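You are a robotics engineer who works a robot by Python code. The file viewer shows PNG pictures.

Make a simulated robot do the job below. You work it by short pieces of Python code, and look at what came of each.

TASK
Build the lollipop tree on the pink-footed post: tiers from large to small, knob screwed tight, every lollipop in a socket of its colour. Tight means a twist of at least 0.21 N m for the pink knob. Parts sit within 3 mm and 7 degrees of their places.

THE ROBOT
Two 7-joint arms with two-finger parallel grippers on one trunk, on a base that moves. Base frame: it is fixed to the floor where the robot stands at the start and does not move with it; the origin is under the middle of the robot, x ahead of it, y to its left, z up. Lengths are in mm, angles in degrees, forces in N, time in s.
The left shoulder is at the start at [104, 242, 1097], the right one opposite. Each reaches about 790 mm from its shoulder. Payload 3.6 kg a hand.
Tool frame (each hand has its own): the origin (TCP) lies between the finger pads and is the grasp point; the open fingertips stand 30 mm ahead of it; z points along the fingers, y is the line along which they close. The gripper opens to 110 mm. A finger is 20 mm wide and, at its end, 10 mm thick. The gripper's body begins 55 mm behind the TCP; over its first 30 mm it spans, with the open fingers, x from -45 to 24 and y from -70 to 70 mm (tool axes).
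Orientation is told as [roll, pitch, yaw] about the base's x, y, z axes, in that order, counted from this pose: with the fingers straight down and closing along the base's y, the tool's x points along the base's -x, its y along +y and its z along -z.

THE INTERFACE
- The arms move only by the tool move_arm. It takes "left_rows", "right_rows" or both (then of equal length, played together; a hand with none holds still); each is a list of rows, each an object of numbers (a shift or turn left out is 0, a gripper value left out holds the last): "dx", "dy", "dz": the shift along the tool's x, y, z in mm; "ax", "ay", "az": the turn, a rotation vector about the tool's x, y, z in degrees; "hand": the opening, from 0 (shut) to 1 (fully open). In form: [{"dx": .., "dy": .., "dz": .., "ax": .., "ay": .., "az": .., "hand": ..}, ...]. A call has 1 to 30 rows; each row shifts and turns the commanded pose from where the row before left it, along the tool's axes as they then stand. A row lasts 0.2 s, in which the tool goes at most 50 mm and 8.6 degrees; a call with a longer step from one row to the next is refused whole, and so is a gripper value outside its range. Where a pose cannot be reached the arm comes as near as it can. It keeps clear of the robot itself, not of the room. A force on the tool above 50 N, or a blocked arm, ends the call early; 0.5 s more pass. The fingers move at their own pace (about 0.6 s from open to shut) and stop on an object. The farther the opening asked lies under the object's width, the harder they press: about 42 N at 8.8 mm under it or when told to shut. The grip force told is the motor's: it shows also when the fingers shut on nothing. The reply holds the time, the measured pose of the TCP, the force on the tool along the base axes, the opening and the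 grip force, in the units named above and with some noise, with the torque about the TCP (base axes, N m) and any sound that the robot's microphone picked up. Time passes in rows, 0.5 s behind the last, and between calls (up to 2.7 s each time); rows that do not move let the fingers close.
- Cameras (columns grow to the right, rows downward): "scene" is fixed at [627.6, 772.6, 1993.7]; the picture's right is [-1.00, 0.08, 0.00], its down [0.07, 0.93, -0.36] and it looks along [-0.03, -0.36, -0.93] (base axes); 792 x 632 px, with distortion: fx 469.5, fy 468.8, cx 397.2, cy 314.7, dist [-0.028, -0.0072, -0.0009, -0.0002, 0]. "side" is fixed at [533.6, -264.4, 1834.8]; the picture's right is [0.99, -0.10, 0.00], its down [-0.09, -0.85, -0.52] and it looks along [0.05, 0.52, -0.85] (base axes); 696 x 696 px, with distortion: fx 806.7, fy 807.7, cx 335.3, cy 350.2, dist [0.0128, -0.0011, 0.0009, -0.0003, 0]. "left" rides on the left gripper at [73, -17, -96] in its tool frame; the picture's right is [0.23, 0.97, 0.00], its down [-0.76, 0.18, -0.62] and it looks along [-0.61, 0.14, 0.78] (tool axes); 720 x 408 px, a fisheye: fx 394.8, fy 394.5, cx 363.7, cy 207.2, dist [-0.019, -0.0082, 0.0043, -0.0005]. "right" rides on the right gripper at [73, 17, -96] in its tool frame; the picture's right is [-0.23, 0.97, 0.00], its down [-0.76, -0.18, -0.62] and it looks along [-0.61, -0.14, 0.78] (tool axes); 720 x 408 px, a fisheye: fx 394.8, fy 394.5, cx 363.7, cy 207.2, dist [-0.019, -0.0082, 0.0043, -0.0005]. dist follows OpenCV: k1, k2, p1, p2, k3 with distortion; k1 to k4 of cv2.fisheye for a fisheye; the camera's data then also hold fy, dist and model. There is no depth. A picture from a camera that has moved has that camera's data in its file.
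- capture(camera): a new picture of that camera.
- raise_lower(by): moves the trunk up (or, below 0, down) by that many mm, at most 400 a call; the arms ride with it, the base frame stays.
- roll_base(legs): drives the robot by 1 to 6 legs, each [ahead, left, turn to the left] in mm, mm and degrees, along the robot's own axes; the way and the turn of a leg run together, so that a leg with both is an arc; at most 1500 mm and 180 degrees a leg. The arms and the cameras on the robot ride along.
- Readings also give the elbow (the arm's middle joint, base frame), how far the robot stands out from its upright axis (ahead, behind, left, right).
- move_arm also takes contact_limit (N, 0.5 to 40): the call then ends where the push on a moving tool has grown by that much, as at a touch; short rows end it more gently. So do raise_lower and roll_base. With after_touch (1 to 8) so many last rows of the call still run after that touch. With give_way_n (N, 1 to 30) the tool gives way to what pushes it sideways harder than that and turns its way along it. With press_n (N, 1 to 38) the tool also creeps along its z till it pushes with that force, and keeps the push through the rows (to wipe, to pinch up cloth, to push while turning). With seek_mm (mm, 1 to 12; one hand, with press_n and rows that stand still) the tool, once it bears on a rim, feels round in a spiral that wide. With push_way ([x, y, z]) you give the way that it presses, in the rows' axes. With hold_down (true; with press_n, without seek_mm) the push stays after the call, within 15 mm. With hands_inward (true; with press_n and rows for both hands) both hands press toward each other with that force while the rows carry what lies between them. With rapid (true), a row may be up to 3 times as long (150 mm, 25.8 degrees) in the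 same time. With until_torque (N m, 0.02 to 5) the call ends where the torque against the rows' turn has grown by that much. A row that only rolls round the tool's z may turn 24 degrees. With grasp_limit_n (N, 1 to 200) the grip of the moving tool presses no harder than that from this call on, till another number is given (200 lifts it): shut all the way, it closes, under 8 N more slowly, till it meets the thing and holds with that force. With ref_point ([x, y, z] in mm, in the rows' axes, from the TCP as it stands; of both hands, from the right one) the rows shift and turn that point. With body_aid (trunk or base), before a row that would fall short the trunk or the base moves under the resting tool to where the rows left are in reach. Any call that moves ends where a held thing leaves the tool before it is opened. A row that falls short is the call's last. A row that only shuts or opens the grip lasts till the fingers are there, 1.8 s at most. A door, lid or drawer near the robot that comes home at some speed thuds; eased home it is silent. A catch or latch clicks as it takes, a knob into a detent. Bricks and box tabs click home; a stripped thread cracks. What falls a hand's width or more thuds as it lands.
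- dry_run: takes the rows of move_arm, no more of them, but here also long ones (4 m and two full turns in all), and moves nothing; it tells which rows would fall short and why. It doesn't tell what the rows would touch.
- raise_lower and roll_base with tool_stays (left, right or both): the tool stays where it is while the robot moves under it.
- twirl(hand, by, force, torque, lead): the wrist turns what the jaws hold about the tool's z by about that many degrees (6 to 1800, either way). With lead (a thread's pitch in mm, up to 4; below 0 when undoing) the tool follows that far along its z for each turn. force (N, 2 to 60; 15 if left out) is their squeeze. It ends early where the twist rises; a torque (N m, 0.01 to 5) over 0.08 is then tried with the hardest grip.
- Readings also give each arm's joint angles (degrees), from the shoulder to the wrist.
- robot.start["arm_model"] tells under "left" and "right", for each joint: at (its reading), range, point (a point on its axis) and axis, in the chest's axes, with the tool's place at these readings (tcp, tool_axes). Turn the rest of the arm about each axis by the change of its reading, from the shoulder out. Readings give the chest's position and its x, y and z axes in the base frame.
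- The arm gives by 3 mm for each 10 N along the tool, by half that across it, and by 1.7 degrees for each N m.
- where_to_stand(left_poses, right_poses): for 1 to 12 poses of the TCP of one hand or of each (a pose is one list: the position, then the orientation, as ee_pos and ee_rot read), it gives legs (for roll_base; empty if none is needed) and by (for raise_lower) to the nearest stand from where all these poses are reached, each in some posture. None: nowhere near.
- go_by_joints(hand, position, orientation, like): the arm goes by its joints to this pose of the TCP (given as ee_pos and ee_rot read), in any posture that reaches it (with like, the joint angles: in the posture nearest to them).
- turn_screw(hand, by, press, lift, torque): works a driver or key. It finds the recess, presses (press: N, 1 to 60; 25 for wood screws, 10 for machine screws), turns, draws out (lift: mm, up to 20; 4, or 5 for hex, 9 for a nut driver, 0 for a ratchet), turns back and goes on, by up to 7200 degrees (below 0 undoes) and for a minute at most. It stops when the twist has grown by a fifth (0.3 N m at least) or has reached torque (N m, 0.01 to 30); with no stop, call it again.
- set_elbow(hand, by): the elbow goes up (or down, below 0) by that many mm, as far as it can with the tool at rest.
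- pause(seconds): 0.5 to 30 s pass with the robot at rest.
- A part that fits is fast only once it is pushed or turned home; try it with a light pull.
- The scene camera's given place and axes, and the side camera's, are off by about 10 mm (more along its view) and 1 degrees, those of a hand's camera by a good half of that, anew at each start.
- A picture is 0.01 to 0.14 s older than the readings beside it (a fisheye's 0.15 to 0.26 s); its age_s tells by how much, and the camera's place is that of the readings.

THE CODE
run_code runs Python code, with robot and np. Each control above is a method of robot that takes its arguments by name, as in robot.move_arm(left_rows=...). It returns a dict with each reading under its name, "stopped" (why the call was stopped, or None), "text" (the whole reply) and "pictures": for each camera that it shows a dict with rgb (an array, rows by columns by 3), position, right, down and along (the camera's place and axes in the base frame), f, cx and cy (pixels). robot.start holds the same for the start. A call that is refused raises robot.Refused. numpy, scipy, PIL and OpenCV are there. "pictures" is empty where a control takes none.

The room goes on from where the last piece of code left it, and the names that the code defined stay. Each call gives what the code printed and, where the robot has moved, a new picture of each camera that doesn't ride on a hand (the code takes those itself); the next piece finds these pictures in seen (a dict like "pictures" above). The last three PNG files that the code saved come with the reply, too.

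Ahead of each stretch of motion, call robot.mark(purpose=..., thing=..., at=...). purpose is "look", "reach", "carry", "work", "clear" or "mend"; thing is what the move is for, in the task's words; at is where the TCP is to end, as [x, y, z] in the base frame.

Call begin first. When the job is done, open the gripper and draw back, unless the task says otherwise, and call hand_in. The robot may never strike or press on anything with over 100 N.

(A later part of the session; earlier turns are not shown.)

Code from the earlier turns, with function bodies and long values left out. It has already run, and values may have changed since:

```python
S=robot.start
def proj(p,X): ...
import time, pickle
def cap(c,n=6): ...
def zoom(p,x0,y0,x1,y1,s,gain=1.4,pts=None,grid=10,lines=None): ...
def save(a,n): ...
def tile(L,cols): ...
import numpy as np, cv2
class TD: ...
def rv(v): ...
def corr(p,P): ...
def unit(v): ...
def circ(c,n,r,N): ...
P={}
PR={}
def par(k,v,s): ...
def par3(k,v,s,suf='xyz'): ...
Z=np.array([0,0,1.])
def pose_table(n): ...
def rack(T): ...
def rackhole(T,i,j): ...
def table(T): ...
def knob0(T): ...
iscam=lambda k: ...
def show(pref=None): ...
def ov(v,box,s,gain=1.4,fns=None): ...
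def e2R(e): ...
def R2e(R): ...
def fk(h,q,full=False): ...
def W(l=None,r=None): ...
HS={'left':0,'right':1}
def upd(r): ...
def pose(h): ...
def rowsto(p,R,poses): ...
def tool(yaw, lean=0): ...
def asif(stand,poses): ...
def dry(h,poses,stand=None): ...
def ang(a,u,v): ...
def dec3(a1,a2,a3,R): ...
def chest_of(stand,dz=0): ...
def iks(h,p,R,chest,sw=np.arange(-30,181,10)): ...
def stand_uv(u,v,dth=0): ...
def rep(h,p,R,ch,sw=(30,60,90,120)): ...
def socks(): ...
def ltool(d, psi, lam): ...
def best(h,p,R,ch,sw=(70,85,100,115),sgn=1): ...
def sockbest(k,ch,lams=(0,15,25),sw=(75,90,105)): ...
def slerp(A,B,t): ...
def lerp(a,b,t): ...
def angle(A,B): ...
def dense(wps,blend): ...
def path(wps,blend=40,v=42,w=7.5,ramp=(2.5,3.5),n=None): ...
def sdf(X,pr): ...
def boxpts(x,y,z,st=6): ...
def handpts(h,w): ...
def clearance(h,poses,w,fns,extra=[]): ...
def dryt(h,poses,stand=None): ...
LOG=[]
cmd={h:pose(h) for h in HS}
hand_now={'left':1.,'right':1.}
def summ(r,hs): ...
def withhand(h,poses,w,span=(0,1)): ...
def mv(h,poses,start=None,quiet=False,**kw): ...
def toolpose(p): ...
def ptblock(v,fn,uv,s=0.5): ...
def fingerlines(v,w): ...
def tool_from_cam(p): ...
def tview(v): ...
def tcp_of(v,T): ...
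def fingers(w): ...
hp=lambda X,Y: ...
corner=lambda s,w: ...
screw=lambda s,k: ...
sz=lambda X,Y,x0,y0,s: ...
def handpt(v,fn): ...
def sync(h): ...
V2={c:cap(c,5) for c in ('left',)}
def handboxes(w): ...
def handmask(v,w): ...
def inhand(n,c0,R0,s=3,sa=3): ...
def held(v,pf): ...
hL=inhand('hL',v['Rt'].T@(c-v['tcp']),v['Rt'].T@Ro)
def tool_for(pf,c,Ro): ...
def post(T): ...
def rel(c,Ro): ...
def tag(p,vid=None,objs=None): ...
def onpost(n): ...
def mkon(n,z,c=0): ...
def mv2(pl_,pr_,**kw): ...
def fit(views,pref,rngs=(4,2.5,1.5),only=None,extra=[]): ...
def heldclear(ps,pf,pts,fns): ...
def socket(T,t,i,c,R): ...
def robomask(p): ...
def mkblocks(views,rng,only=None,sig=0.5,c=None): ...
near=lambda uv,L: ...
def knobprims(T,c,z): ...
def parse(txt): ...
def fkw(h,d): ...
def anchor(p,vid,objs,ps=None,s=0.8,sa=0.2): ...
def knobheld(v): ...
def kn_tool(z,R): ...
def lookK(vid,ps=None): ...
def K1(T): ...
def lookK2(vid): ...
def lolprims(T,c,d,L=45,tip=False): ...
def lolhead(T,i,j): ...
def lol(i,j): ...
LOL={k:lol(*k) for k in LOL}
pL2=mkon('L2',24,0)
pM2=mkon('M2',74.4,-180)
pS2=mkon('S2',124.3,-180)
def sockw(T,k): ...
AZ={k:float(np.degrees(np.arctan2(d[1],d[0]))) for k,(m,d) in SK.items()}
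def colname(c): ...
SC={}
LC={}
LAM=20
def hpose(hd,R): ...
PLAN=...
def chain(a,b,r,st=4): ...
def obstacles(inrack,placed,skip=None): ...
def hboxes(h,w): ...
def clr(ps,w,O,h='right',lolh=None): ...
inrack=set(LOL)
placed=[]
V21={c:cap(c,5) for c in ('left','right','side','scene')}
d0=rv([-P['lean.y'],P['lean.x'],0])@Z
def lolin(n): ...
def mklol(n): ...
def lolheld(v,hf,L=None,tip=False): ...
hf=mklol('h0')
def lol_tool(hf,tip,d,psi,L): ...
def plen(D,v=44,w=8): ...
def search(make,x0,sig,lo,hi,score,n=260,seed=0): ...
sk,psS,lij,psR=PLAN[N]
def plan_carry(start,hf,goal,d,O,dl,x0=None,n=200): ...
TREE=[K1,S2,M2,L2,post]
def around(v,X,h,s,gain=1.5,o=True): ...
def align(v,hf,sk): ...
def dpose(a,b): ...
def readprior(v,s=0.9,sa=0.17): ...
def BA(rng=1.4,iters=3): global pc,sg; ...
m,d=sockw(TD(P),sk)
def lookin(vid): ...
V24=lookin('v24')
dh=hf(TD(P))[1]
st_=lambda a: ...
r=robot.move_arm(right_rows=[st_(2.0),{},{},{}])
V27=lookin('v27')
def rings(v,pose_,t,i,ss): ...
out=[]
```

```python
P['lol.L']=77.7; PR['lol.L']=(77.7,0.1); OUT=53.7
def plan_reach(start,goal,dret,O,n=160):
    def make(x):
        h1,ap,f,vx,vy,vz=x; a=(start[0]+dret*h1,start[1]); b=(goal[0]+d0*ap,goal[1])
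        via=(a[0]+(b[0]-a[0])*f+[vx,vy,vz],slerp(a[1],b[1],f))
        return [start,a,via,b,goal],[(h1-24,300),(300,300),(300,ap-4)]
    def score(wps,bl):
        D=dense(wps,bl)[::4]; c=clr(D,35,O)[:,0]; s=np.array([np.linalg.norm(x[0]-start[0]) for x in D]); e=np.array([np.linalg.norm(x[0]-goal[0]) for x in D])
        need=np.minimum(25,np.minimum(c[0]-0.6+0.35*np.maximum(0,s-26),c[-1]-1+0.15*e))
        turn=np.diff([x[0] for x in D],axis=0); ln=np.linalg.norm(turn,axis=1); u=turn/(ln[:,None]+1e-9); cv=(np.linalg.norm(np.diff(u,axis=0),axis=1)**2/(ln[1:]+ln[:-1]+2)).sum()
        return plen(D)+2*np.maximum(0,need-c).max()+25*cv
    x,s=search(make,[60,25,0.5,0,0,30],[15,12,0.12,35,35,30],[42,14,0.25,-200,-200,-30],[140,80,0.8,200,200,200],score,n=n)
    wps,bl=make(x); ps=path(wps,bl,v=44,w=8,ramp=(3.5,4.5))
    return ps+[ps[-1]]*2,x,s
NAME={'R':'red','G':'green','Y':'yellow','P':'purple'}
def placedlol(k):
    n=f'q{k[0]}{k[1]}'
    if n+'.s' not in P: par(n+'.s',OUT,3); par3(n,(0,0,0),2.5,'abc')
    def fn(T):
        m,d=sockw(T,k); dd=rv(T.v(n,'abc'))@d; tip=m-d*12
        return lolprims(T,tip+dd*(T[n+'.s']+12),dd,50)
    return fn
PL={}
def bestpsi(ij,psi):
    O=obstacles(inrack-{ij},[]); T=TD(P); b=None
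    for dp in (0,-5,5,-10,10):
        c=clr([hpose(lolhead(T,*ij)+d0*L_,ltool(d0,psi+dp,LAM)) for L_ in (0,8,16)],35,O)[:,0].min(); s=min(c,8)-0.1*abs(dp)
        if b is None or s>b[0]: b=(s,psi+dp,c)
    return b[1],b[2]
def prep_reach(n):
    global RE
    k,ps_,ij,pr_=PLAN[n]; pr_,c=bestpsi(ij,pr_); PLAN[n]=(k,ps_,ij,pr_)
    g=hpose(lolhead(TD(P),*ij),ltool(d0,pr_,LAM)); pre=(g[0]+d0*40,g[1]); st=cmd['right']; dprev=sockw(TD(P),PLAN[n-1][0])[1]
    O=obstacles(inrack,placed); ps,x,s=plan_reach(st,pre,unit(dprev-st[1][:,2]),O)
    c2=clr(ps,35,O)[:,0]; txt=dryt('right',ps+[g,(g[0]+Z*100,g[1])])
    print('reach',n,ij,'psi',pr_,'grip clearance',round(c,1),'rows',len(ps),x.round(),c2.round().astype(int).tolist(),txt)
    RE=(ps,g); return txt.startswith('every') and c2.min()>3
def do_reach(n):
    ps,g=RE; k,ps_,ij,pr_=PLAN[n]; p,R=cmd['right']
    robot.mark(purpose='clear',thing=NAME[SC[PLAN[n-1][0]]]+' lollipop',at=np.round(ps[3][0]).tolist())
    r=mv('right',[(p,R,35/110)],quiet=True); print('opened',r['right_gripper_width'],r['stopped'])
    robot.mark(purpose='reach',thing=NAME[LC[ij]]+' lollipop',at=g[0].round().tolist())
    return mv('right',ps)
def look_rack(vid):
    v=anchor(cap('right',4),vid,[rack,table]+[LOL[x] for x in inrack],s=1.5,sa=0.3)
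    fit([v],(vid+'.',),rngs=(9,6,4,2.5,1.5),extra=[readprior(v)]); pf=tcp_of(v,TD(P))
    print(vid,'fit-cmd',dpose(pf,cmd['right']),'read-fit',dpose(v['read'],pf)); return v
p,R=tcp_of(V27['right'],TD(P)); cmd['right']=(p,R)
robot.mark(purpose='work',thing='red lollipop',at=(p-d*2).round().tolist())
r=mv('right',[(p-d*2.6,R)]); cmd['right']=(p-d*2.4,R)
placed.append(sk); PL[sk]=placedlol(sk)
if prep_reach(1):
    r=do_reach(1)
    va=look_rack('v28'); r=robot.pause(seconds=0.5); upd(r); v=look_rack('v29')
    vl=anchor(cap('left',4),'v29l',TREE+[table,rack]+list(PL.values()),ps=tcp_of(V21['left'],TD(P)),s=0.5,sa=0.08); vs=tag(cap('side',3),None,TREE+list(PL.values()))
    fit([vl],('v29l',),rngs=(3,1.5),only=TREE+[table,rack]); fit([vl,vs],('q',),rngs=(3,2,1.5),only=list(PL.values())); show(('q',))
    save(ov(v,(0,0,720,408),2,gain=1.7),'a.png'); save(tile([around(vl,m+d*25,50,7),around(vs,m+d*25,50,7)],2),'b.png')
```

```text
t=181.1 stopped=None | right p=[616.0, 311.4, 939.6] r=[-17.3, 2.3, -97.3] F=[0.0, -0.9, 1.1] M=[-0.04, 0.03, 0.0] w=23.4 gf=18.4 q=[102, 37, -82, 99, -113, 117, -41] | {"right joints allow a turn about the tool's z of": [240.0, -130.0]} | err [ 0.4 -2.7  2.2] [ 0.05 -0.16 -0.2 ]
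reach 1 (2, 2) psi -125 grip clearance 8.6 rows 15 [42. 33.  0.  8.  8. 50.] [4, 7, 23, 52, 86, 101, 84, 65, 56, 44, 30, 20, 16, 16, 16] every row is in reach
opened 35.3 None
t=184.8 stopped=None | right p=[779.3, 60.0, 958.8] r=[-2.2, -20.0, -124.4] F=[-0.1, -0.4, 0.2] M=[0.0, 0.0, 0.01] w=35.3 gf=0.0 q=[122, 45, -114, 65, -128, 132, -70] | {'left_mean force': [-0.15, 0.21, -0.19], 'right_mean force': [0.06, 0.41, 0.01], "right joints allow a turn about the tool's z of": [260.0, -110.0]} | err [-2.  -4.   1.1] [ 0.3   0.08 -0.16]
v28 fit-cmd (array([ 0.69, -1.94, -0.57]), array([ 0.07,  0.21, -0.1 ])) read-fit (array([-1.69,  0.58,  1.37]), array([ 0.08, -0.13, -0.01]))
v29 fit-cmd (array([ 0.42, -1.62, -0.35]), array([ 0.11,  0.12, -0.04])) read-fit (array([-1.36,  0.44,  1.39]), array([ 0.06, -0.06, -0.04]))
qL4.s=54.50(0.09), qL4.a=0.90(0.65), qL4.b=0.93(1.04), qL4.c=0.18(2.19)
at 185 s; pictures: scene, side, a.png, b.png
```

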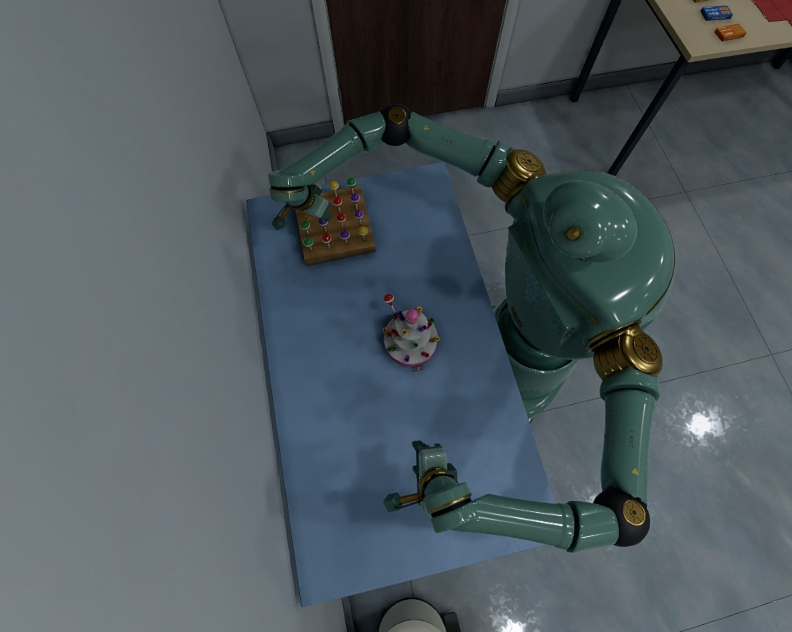

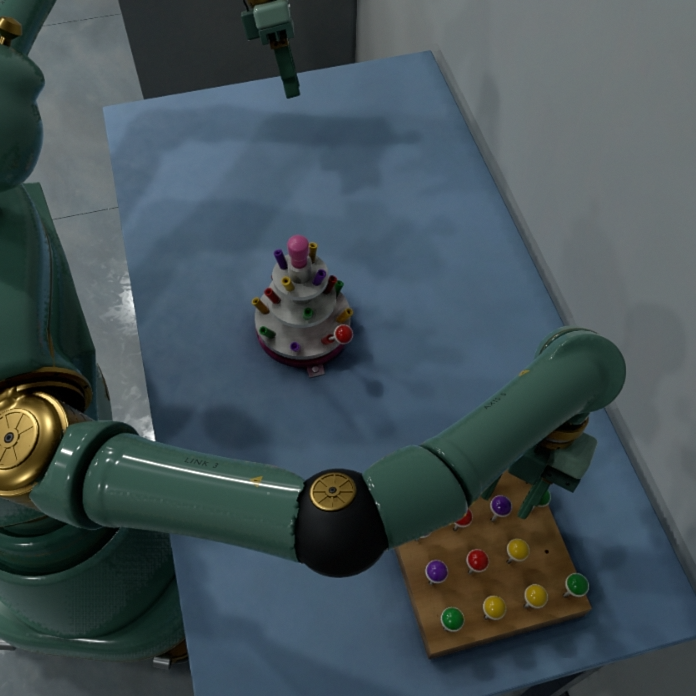

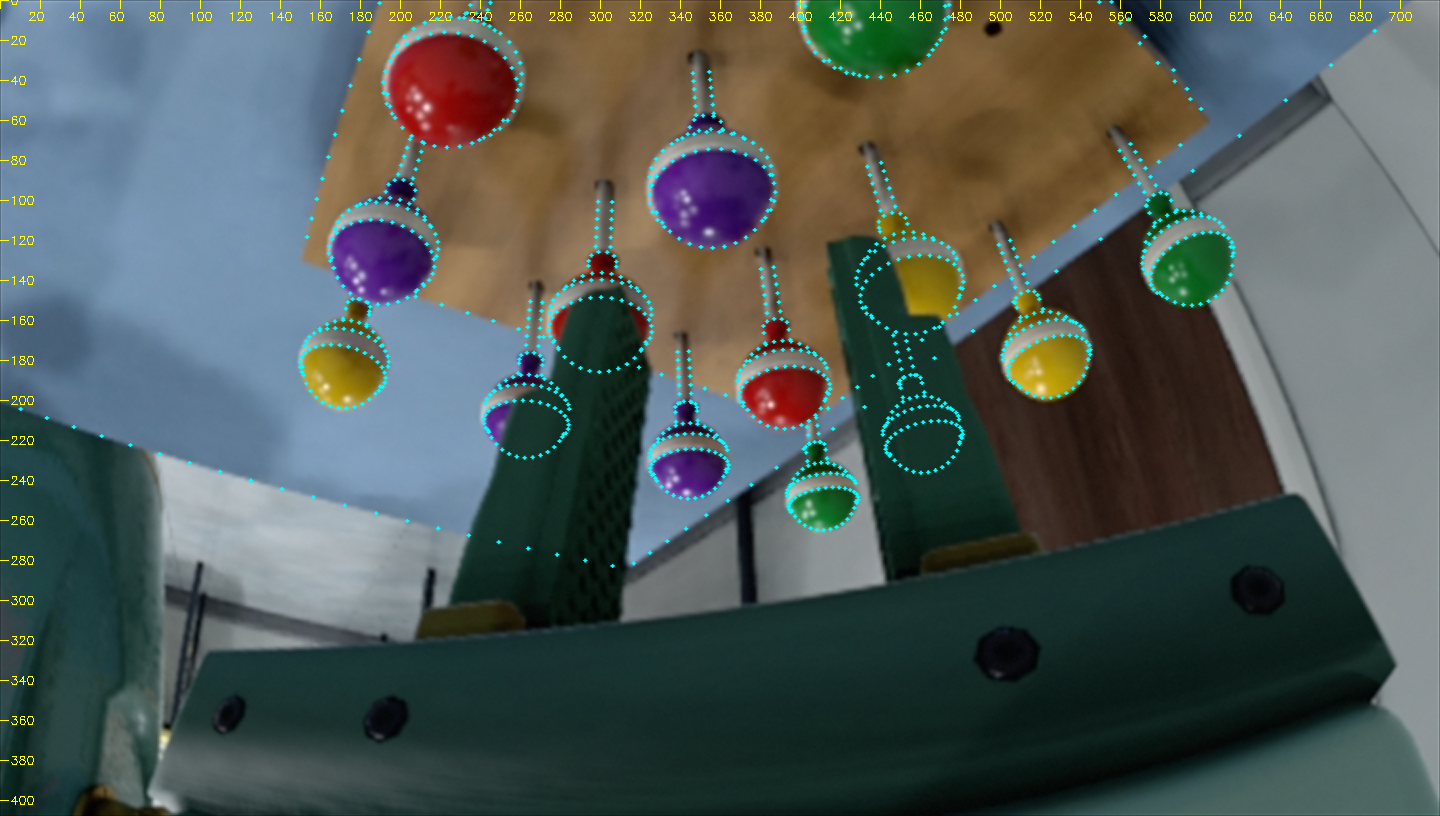

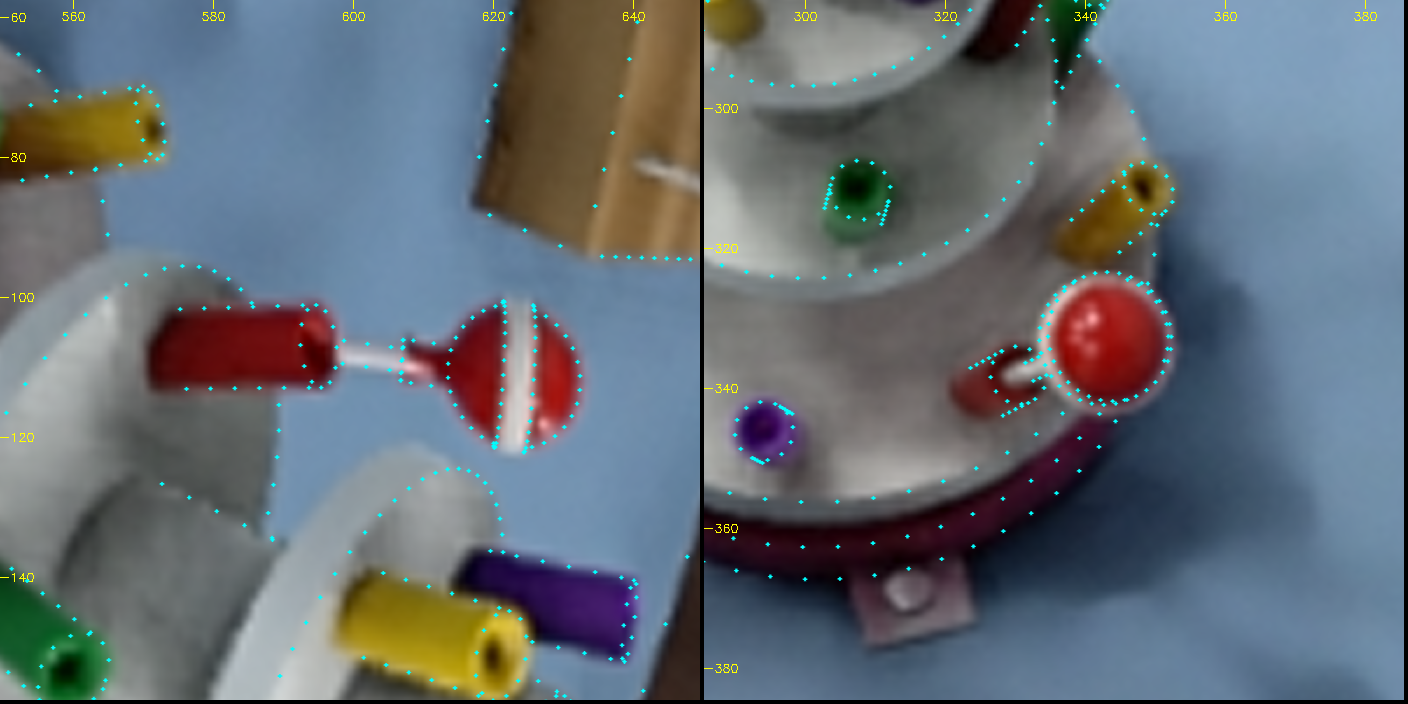

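```python
VIEWS={}
def grip(n,v):
    global hf
    k,ps_,ij,pr_=PLAN[n]; T=TD(P); cmd['right']=tcp_of(v,T); hd=lolhead(T,*ij); g=hpose(hd,ltool(d0,pr_,LAM))
    ps=path([cmd['right'],(g[0]+d0*24,g[1]),g],blend=10,v=16,ramp=(1.5,2.5))
    r=mv('right',ps+[(g[0],g[1],19.5/110)],quiet=True); print('grip',r['stopped'],r['right_gripper_width'],r['right_grasp_force'],r['right_wrist_force'])
    hn=f'h{n}'; hf=mklol(hn); inrack.discard(ij); vid=f'g{n}'
    v=anchor(cap('right',4),vid,[]); v['objs']=[lolheld(v,hf,46),rack,table]+[LOL[x] for x in inrack]
    fit([v],(vid+'.',),rngs=(5,2.5,1.5),only=v['objs'][1:]); fit([v],(vid+'.',hn+'.'),rngs=(4,2.5,1.5)); show((hn+'.',))
    print('fit-cmd',dpose(tcp_of(v,TD(P)),cmd['right'])); VIEWS[vid]=v
    for c in 'xyzab': PR[hn+'.'+c]=(P[hn+'.'+c],0.6 if c in 'xyz' else 0.8)
    cmd['right']=tcp_of(v,TD(P))
    return r['stopped'] is None and 22.5<r['right_gripper_width']<25.5
def carry(n):
    k,ps_,ij,pr_=PLAN[n]; m,d=sockw(TD(P),k); goal=lol_tool(hf,m+d*9,d,ps_,P['lol.L']); O=obstacles(inrack,placed,skip=k)
    x0=[105,35,0.5,-15,0,45] if (k[0]=='L' and -150<AZ[k]<0) else [130,40,0.55,0,0,110]
    ps,x,s=plan_carry(cmd['right'],hf,goal,d,O,unit(d0+Z),x0=x0); ps.append(ps[-1])
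    c=clr(ps,24,O,lolh=hf(TD(P))); txt=dryt('right',ps[:28]+[goal,(goal[0]-d*36,goal[1])])
    print('carry',n,k,len(ps),x.round(),c.T.round().astype(int).tolist(),txt)
    if not txt.startswith('every') or c.min()<5 or len(ps)>30: return None
    robot.mark(purpose='carry',thing=NAME[SC[k]]+' lollipop',at=(goal[0]-d*33).round().tolist())
    return mv('right',ps)
LEFT0=tcp_of(V21['left'],TD(P))
def align(v,hf,sk):
    T=TD(P); m,d=sockw(T,sk); p,R=tcp_of(v,T); c,dh=hf(T); hd=p+R@c; dw=R@dh; tip=hd-dw*P['lol.L']; e=tip-m; lat=e-d*(e@d)
    print('gap',round(e@d,2),'lateral',lat.round(2),'in tool',(R.T@lat).round(2),'angle',round(np.degrees(np.arccos(min(1,dw@d))),2),'head out',round((hd-m)@d,2))
    return e@d,np.linalg.norm(lat)
def look_pre(n):
    k=PLAN[n][0]; m,d=sockw(TD(P),k); vid=f'p{n}'; hn=f'h{n}'
    V={c:cap(c,4 if c in HS else 2) for c in ('left','right','side','scene')}
    v=anchor(V['right'],vid,[],s=1.5,sa=0.3); lh=lolheld(v,hf,tip=True); st=TREE+list(PL.values())
    v['objs']=[lh]+st+[table,rack]
    vl=anchor(V['left'],vid+'l',[lh]+st+[table,rack],ps=LEFT0,s=0.5,sa=0.08)
    for c in ('side','scene'): tag(V[c],None,[lh]+st)
    fit([v],(vid+'.',),rngs=(9,6,4,2.5,1.5),only=TREE+[table,rack],extra=[readprior(v,1.5,0.2)]); fit([vl],(vid+'l',),rngs=(2.5,1.5),only=TREE+[table,rack])
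    align(v,hf,k)
    fit([v],(vid+'.',hn+'.'),rngs=(4,2.5,1.5),extra=[readprior(v,1.5,0.2)],only=[lh]+TREE+[table,rack]); align(v,hf,k)
    fit(list(V.values()),(vid+'.',hn+'.'),rngs=(1.5,1.2),extra=[readprior(v,1.5,0.2)],only=[lh]+TREE+[table,rack]); o=align(v,hf,k); show((hn+'.',))
    pf=tcp_of(v,TD(P)); print('fit-cmd',dpose(pf,cmd['right']),'read-fit',dpose(v['read'],pf)); VIEWS[vid]=V
    save(tile([ov(v,(200,0,520,220),2.8,gain=1.7),ov(v,(305,0,395,90),6.8,gain=1.7)],2),f'p{n}a.png')
    save(tile([around(vl,m+d*42,50,5),around(V['side'],m+d*42,50,5),around(V['scene'],m+d*42,31,8)],3),f'p{n}b.png')
    return v,o
if grip(1,v):
    r=carry(1)
    if r is not None: v,o=look_pre(1)
```

```text
grip None 23.8 17.0 [-0.9, 0.9, 0.1]
h1.x=-0.54(0.29), h1.y=0.02(0.11), h1.z=16.45(0.52), h1.a=0.26(0.22), h1.b=20.79(0.33)
fit-cmd (array([ 0.38,  0.07, -0.29]), array([ 0.02, -0.18, -0.57]))
carry 1 ('L', 3) 17 [105.  29.   0.  -7.  15.  36.] [[12, 15, 34, 65, 80, 86, 93, 101, 110, 89, 76, 64, 57, 51, 49, 49, 49], [24, 28, 35, 28, 24, 30, 60, 86, 82, 51, 36, 42, 31, 25, 25, 25, 25]] every row is in reach
t=190.8 stopped=None | right p=[535.7, 284.6, 967.0] r=[-14.1, 3.8, -132.3] F=[0.6, -0.9, 0.2] M=[0.02, -0.03, -0.02] w=23.8 gf=17.5 q=[96, 47, -69, 128, -116, 113, 14] | {'left_mean force': [0.18, 0.1, -0.17], 'right_mean force': [-0.21, 0.04, -0.08], "right joints allow a turn about the tool's z of": [190.0, -190.0]} | err [-3.2 -0.8  0.2] [-0.05 -0.07  0.59]
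gap 9.96 lateral [-3.72 -0.2  -0.57] in tool [-2.68 -2.43  1.03] angle 0.3 head out 87.65
gap 10.18 lateral [-4.72 -0.99 -1.12] in tool [-3.98 -2.52  1.52] angle 1.33 head out 87.86
gap 10.3 lateral [-4.73 -1.01 -1.13] in tool [-4.01 -2.51  1.53] angle 1.39 head out 87.98
h1.x=-0.42(0.16), h1.y=-0.17(0.10), h1.z=16.13(0.29), h1.a=0.19(0.11), h1.b=19.55(0.15)
fit-cmd (array([-3.36, -0.77,  0.32]), array([0.04, 0.09, 0.45])) read-fit (array([ 0.5 ,  0.95, -0.37]), array([-0.12, -0.1 , -0.08]))
at 191 s; pictures: scene, side, p1a.png, p1b.png
```

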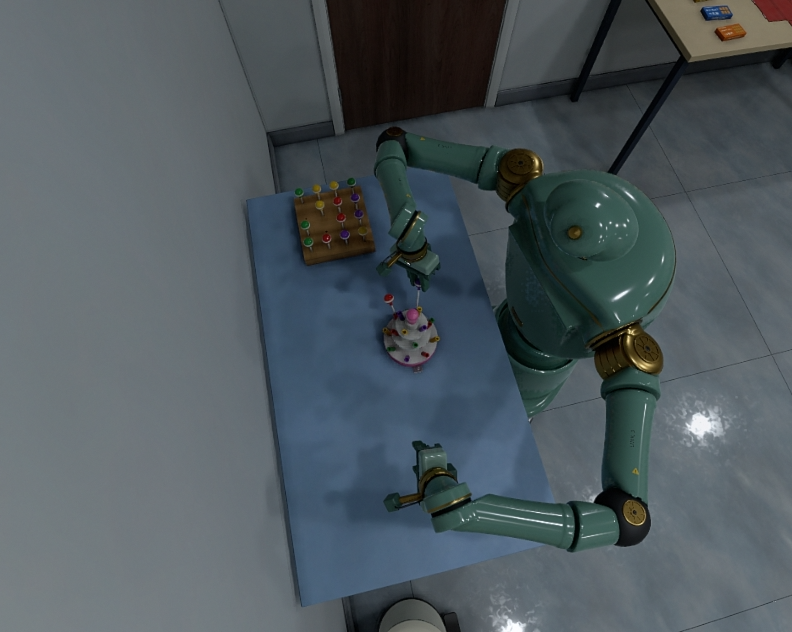

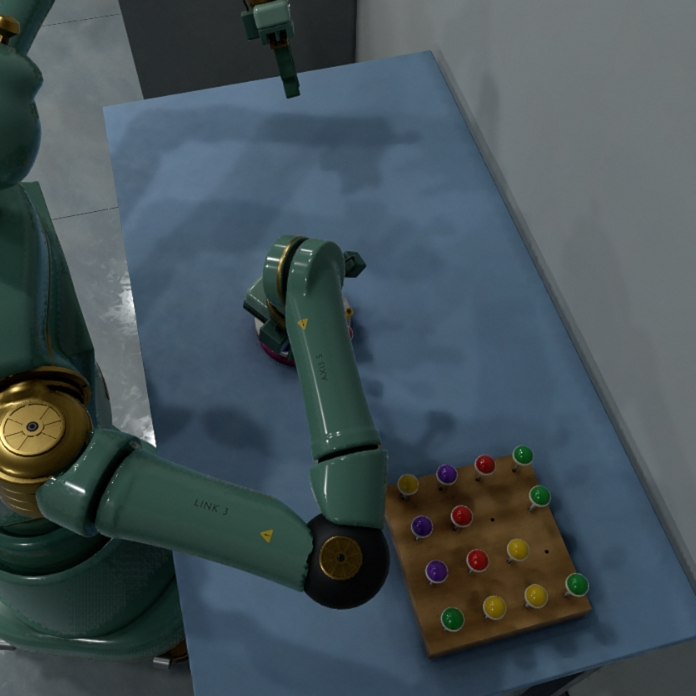

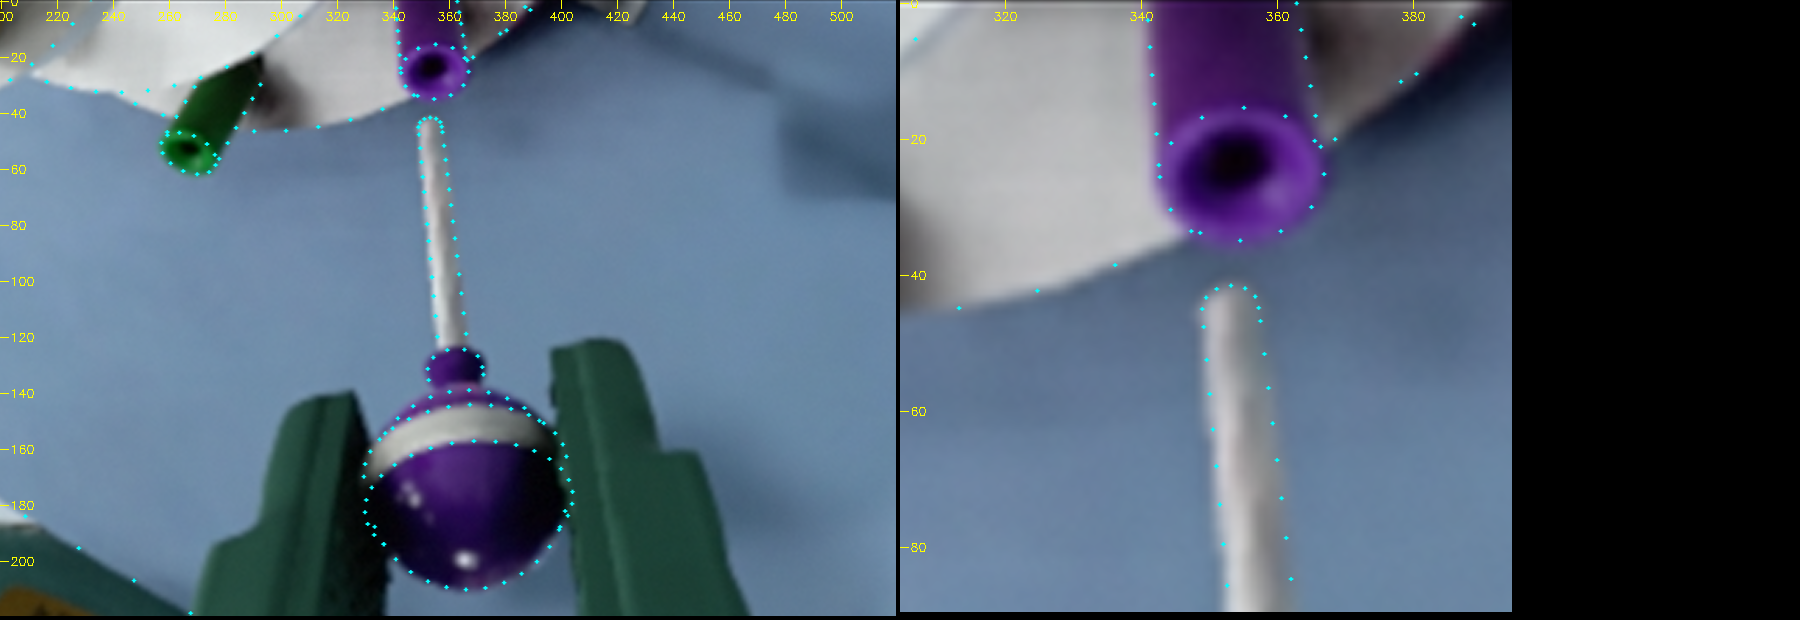

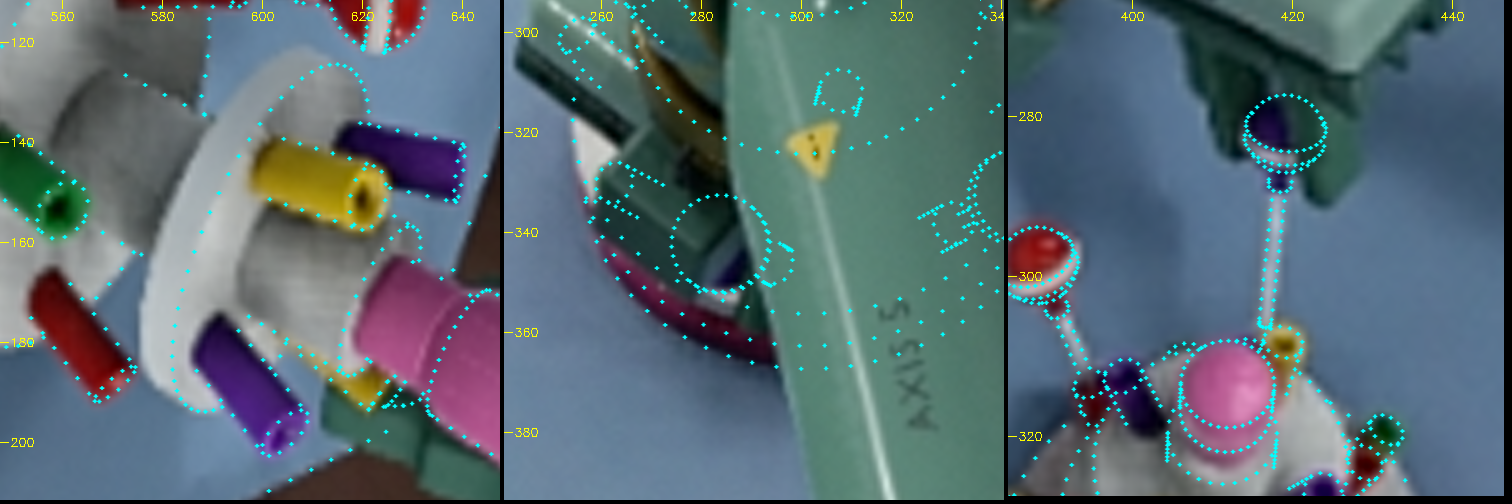

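```python
def lolheld(v,hf,L=None,tip=False):
    def fn(T):
        p,R=tcp_of(v,T); c,d=hf(T); return lolprims(T,p+R@c,R@d,T['lol.L']-0.9 if L is None else L,tip)
    return fn
def mv(h,poses,start=None,quiet=False,**kw):
    p,R=start if start is not None else cmd[h]
    r=robot.move_arm(**{h+'_rows':rowsto(p,R,poses)},**kw); upd(r); LOG.append((h,poses,kw,r['text']))
    pc_,Rc=cmd[h]; cmd[h]=(pc_+Rc@R.T@(np.array(poses[-1][0],float)-p),Rc@R.T@poses[-1][1])
    for ps in poses:
        if len(ps)>2 and ps[2] is not None: hand_now[h]=ps[2]
    if not quiet: print(f"t={r['t']} stopped={r['stopped']} F={r[h+'_wrist_force']} w={r[h+'_gripper_width']} q={np.round(r[h+'_joint angles']).astype(int).tolist()}",{k:x for k,x in r.items() if 'sound' in k or 'short' in k or 'heard' in k})
    return r
def blend(pf,gp=1.0,gr=0.3):
    p,R=cmd['right']; cmd['right']=(p+(pf[0]-p)*gp,slerp(R,pf[1],gr))
def insert(n,v):
    k,ps_,ij,pr_=PLAN[n]; T=TD(P); m,d=sockw(T,k); pf=tcp_of(v,T); blend(pf)
    g0,lat=align(v,hf,k)
    gaps=([g0-1.5] if lat>3 else [])+[g0-3.5,2.5,0,-3,-7,-11,-15,-18.5,-21,-23,-24.5,-26,-27.5,-29]
    tg=[lol_tool(hf,m+d*g_,d,ps_,P['lol.L']) for g_ in gaps]
    if lat>3: tg[0]=lerp((pf[0]-d*1.5,pf[1]),tg[0],0.6)
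    r=mv('right',tg,start=pf,contact_limit=5,quiet=True); F=np.array(r['right_wrist_force'])
    print('t',r['t'],(r['stopped'] or 'NO STOP')[:30],'of',len(tg),'axial',round(F@d,1),'side',np.round(F-d*(F@d),1),'w',r['right_gripper_width'],[k_ for k_ in r if k_ not in S and 'joints allow' not in k_ and 'stopped' not in k_])
    vid=f's{n}'; x=cap('right',3); v=anchor(x,vid,[],ps=tool_from_cam(x),s=1.5,sa=0.25); lh=lolheld(v,hf,50); v['objs']=[lh]+TREE+list(PL.values())+[table,rack]
    fit([v],(vid+'.',),rngs=(9,6,4,2.5,1.5),only=TREE+[table,rack]); g1,lat=align(v,hf,k); VIEWS[vid]=v
    pf=tcp_of(v,TD(P)); blend((pf[0]-d*max(0,F@d)*0.3,pf[1]),1.0,0.15)
    save(ov(v,(200,0,520,220),3,gain=1.7),f's{n}.png')
    ok=r['stopped'] is not None and -25.5<g1<-22.3 and lat<2.5
    if ok: placed.append(k); PL[k]=placedlol(k)
    return ok
def grip(n,v):
    global hf
    k,ps_,ij,pr_=PLAN[n]; T=TD(P); pf=tcp_of(v,T); blend(pf); hd=lolhead(T,*ij); g=hpose(hd,ltool(d0,pr_,LAM))
    ps=path([pf,(g[0]+d0*24,g[1]),g],blend=10,v=16,ramp=(1.5,2.5))
    r=mv('right',ps+[(g[0],g[1],19.5/110)],start=pf,quiet=True); print('grip',r['stopped'],r['right_gripper_width'],r['right_grasp_force'],r['right_wrist_force'])
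    hn=f'h{n}'; hf=mklol(hn); par(hn+'.b',LAM,0.6); inrack.discard(ij); vid=f'g{n}'
    v=anchor(cap('right',4),vid,[],ps=g); v['objs']=[lolheld(v,hf,46),rack,table]+[LOL[x] for x in inrack]
    fit([v],(vid+'.',),rngs=(5,2.5,1.5),only=v['objs'][1:]); fit([v],(vid+'.',hn+'.'),rngs=(4,2.5,1.5)); show((hn+'.',))
    print('fit-aim',dpose(tcp_of(v,TD(P)),g)); VIEWS[vid]=v
    for c in 'xyzab': PR[hn+'.'+c]=(P[hn+'.'+c],0.6 if c in 'xyz' else 0.8)
    return r['stopped'] is None and 22.5<r['right_gripper_width']<25.5
V=VIEWS['p1']; v=V['right']; lh=lolheld(v,hf,tip=True)
for x in V.values(): x['objs'][0]=lh
fit(list(V.values()),('p1.','h1.'),rngs=(1.5,1.2),extra=[readprior(v,1.5,0.2)],only=[lh]+TREE+[table,rack]); show(('h1.',))
cmd['right']=tcp_of(v,TD(P))
ok=insert(1,v); print(ok)
```

```text
h1.x=-0.39(0.16), h1.y=-0.16(0.10), h1.z=16.18(0.30), h1.a=0.15(0.11), h1.b=19.89(0.15)
gap 10.13 lateral [-4.46 -0.76 -0.96] in tool [-3.63 -2.52  1.39] angle 1.06 head out 87.82
t 194.1 stopped in row 14 (right hand) of 15 axial 1.7 side [-1.1  0.1 -0.1] w 23.8 []
gap -23.57 lateral [ 0.25 -0.27 -0.11] in tool [-0.03  0.38  0.01] angle 0.13 head out 54.13
True
at 194 s; pictures: scene, side, s1.png
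```

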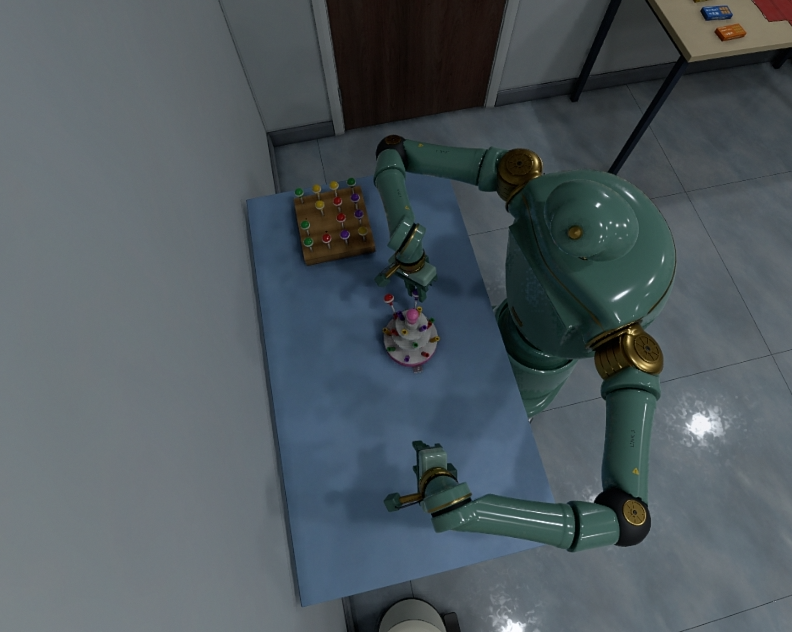

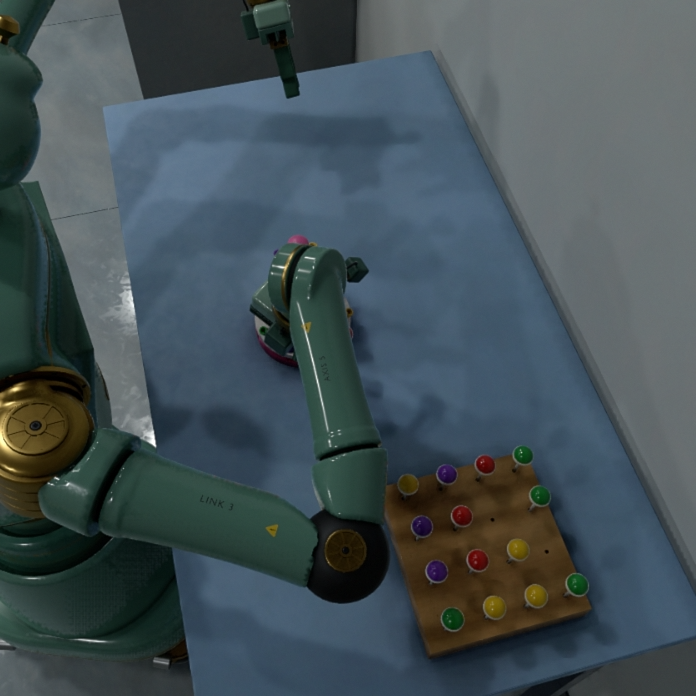

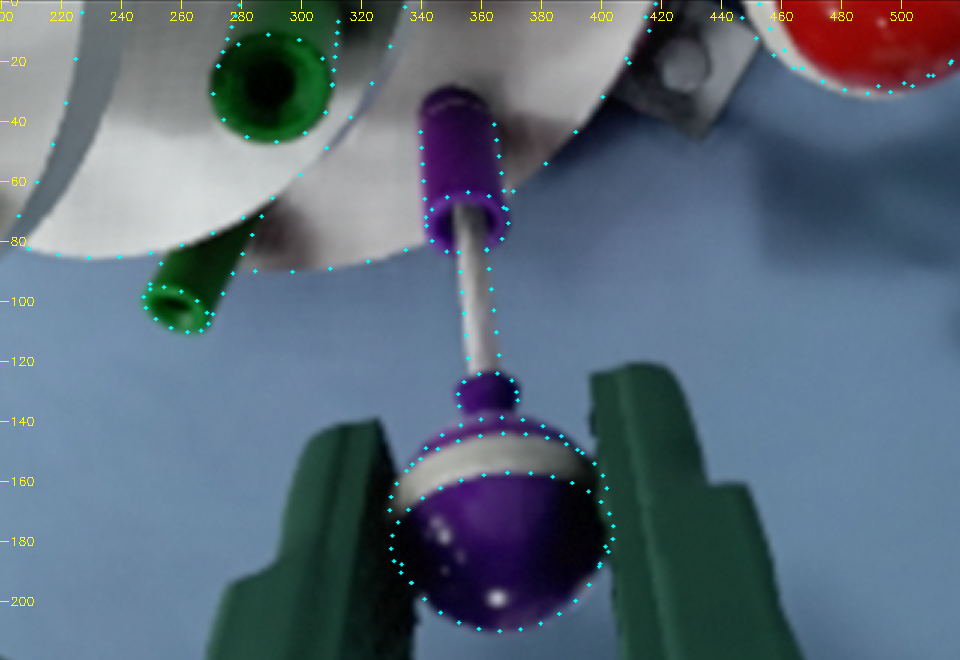

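```python
def fetch(n):
    global v
    if not prep_reach(n): print('reach not run'); return None
    r=do_reach(n)
    if r['stopped']: return None
    v=look_rack(f'r{n}'); VIEWS[f'r{n}']=v
    if np.linalg.norm(tcp_of(v,TD(P))[0]-cmd['right'][0])>6: save(ov(v,(0,0,720,408),2,gain=1.7),f'r{n}.png'); print('far off'); return None
    if not grip(n,v): save(ov(VIEWS[f'g{n}'],(0,0,720,408),2,gain=1.7),f'g{n}.png'); return None
    r=carry(n)
    if r is None or r['stopped']: return None
    v,o=look_pre(n); return o
t0=time.time(); o=fetch(2); print(o,time.time()-t0)
```

```text
reach 2 (3, 0) psi -90 grip clearance 8.1 rows 19 [ 52.  42.   1. -18.   8.  23.] [4, 6, 19, 42, 73, 88, 70, 66, 62, 67, 64, 62, 53, 45, 31, 20, 16, 16, 16] every row is in reach
opened 34.6 None
t=198.6 stopped=None F=[-0.1, 0.0, -0.8] w=34.6 q=[119, 48, -113, 50, -132, 117, -111] {}
r2 fit-cmd (array([ 1.  , -1.56,  0.16]), array([-0.07, -0.07, -0.39])) read-fit (array([-1.89, -0.3 ,  1.28]), array([-0.02, -0.23, -0.06]))
grip None 23.4 16.8 [1.2, -0.6, 2.7]
h2.x=0.79(0.38), h2.y=0.17(0.12), h2.z=15.04(0.71), h2.a=-0.67(0.22), h2.b=20.45(0.31)
fit-aim (array([-0.62,  0.35,  0.6 ]), array([-0.04, -0.15,  0.11]))
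carry 2 ('L', 2) 22 [111.  54.   1. -16. -50.  53.] [[14, 16, 36, 64, 80, 93, 101, 107, 110, 116, 126, 144, 120, 98, 83, 68, 60, 53, 46, 43, 43, 43], [25, 30, 35, 27, 22, 35, 40, 50, 49, 58, 83, 114, 90, 54, 24, 22, 40, 30, 25, 25, 25, 25]] every row is in reach
t=205.0 stopped=None F=[0.2, 0.0, 0.1] w=23.4 q=[106, 19, -79, 134, -138, 134, 28] {}
gap 8.95 lateral [-1.83  0.83 -0.6 ] in tool [-0.46 -2.03  0.2 ] angle 0.19 head out 86.65
gap 8.44 lateral [-1.99  0.58 -0.75] in tool [-0.77 -2.04  0.32] angle 0.13 head out 86.14
gap 8.05 lateral [-2.34  0.44 -0.95] in tool [-1.1  -2.26  0.45] angle 0.04 head out 85.75
h2.x=0.39(0.13), h2.y=-0.03(0.09), h2.z=16.05(0.23), h2.a=-0.78(0.10), h2.b=20.51(0.12)
fit-cmd (array([-1.69,  0.9 , -0.69]), array([-0.07,  0.1 ,  0.22])) read-fit (array([-0.44,  1.11,  0.7 ]), array([ 0.02, -0.08, -0.1 ]))
(np.float64(8.0469157386413), np.float64(2.5583462963610546)) 57.778775215148926
at 205 s; pictures: scene, side, p2a.png, p2b.png
```

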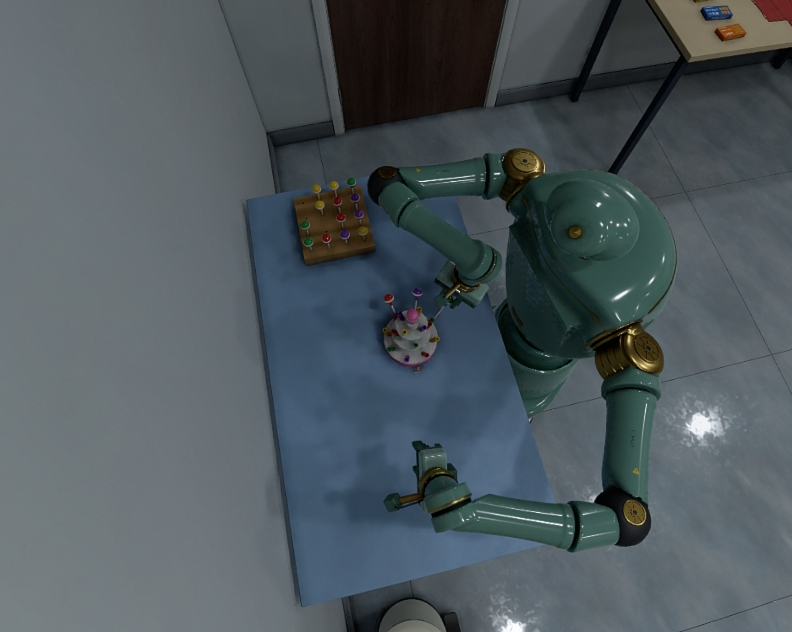

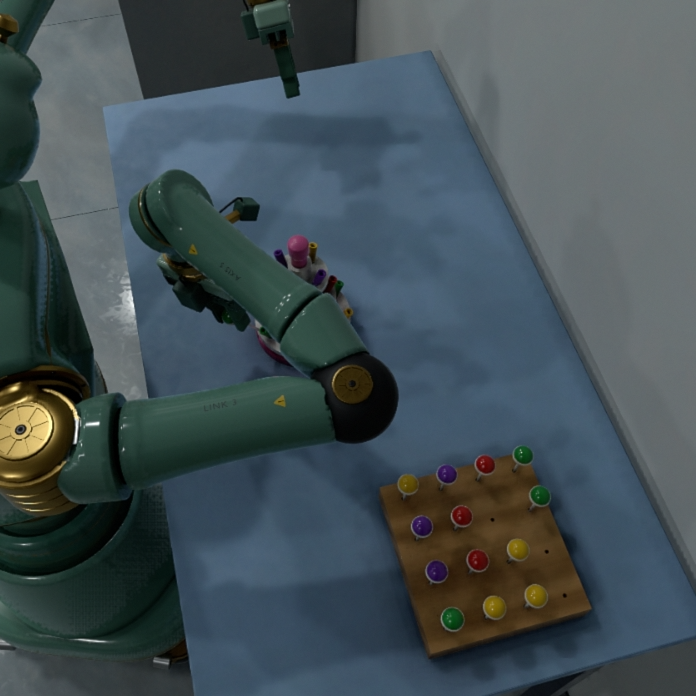

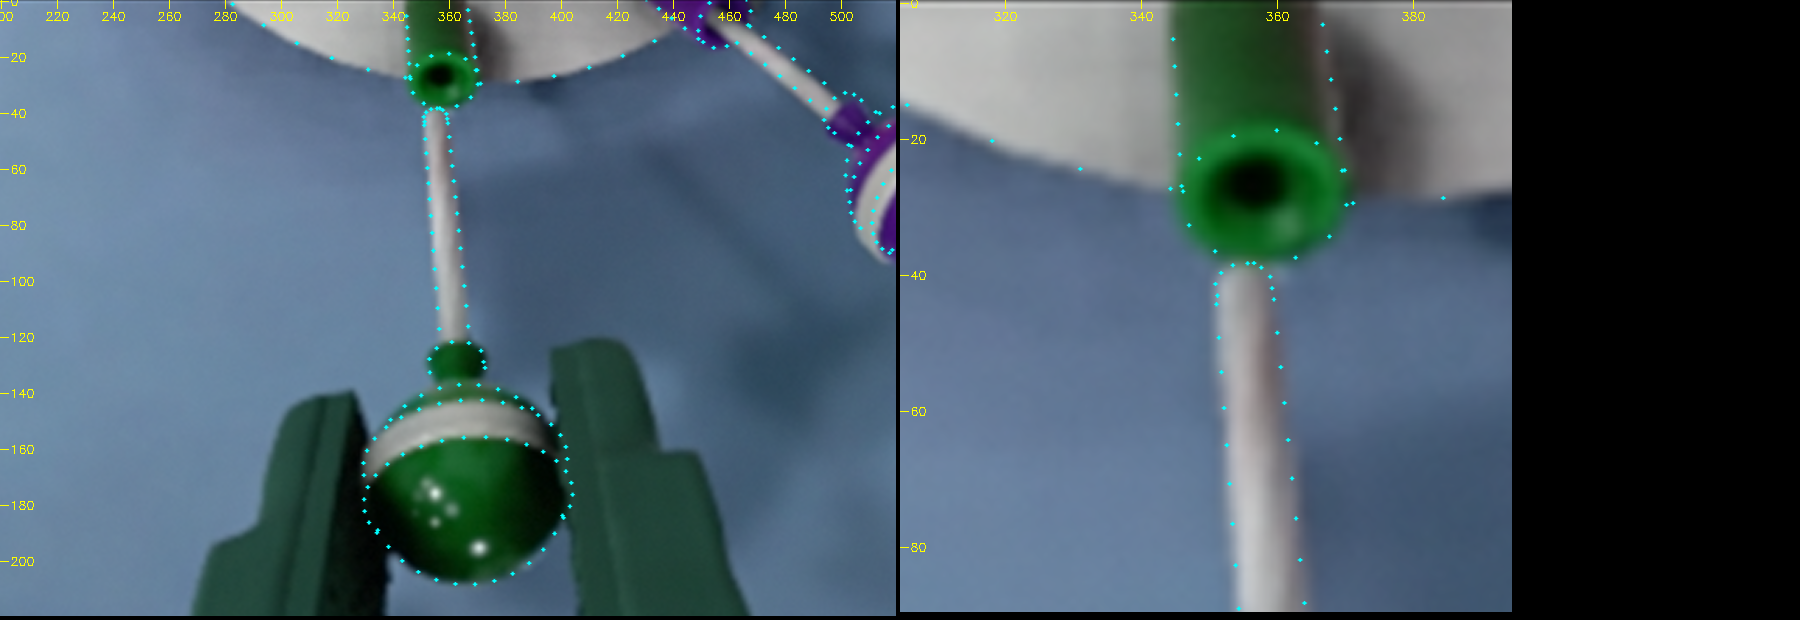

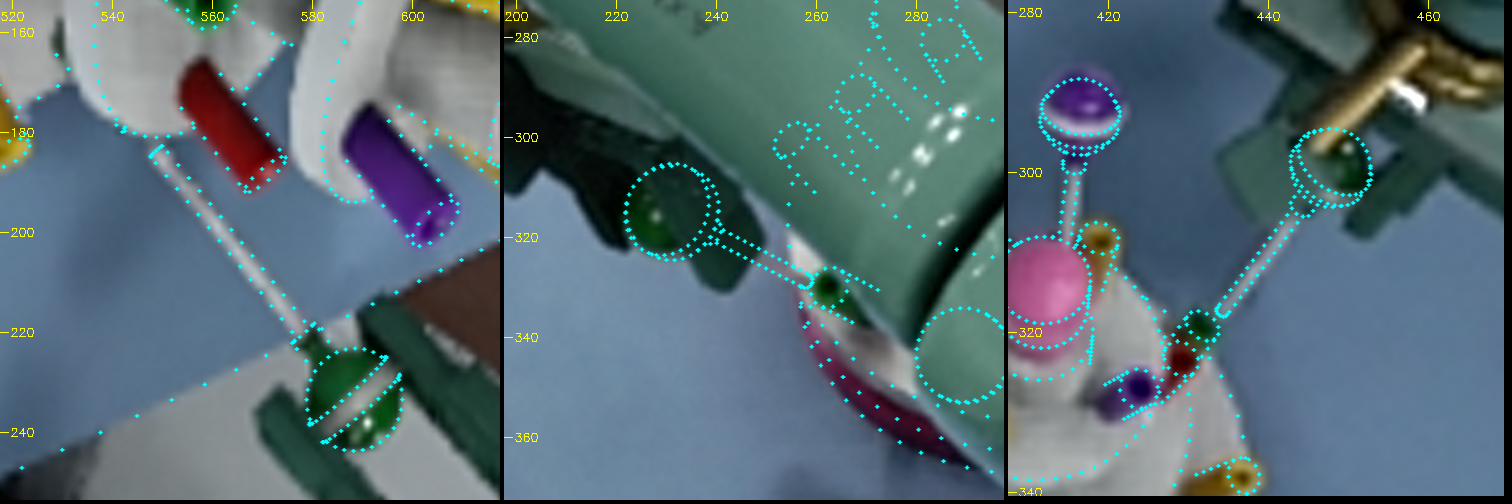

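```python
ok=insert(2,v)
print(ok)
if ok:
    o=fetch(3)
    print(o)
```

```text
gap 8.05 lateral [-2.34  0.44 -0.95] in tool [-1.1  -2.26  0.45] angle 0.04 head out 85.75
t 208.2 stopped in row 13 (right hand) of 14 axial 1.1 side [ 0.2 -0.2  0. ] w 23.4 []
gap -23.19 lateral [ 0.27 -0.26  0.05] in tool [-0.05  0.37  0.01] angle 0.28 head out 54.51
True
reach 3 (2, 0) psi -130 grip clearance 11.1 rows 20 [ 67.  43.   0.  22. -22.  13.] [4, 7, 19, 36, 45, 55, 82, 93, 73, 65, 61, 61, 58, 53, 42, 30, 20, 16, 16, 16] every row is in reach
opened 34.4 None
t=212.9 stopped=None F=[0.1, 0.2, 0.3] w=34.4 q=[120, 50, -116, 50, -132, 132, -84] {}
r3 fit-cmd (array([ 0.7 , -0.88,  1.05]), array([ 0.27, -0.12, -0.06])) read-fit (array([-0.7 ,  1.23, -0.12]), array([-0.03, -0.08, -0.08]))
grip None 23.5 17.1 [0.7, -0.3, 0.7]
h3.x=-0.07(0.27), h3.y=-0.15(0.11), h3.z=15.59(0.44), h3.a=0.31(0.22), h3.b=20.98(0.32)
fit-aim (array([ 0.03, -0.15, -0.89]), array([-0.33, -0.05,  0.04]))
carry 3 ('L', 1) 23 [103.  70.   1.  25. -58.  40.] [[13, 17, 40, 62, 76, 85, 94, 97, 105, 116, 134, 110, 90, 68, 51, 57, 64, 62, 53, 45, 43, 43, 43], [25, 30, 35, 21, 20, 29, 33, 41, 45, 69, 100, 93, 63, 32, 23, 24, 23, 30, 29, 25, 24, 24, 24]] every row is in reach
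t=219.8 stopped=None F=[-0.1, 0.4, -0.9] w=23.5 q=[109, 3, -83, 111, -132, 134, 74] {}
gap 9.05 lateral [-1.55  0.68 -0.89] in tool [-1.59 -0.89  0.6 ] angle 0.06 head out 86.75
gap 9.44 lateral [-0.7   0.64 -0.44] in tool [-0.7  -0.74  0.26] angle 0.29 head out 87.14
gap 9.02 lateral [-1.42  0.7  -0.83] in tool [-1.45 -0.89  0.55] angle 0.16 head out 86.71
h3.x=0.25(0.13), h3.y=0.03(0.08), h3.z=15.22(0.22), h3.a=0.41(0.11), h3.b=20.91(0.16)
fit-cmd (array([-1.6 ,  0.63, -1.16]), array([-0.01,  0.02,  0.1 ])) read-fit (array([1.29, 1.37, 0.49]), array([ 0.1 , -0.11, -0.11]))
(np.float64(9.015140320106896), np.float64(1.7852441153719378))
at 220 s; pictures: scene, side, s2.png, p3a.png, p3b.png
```

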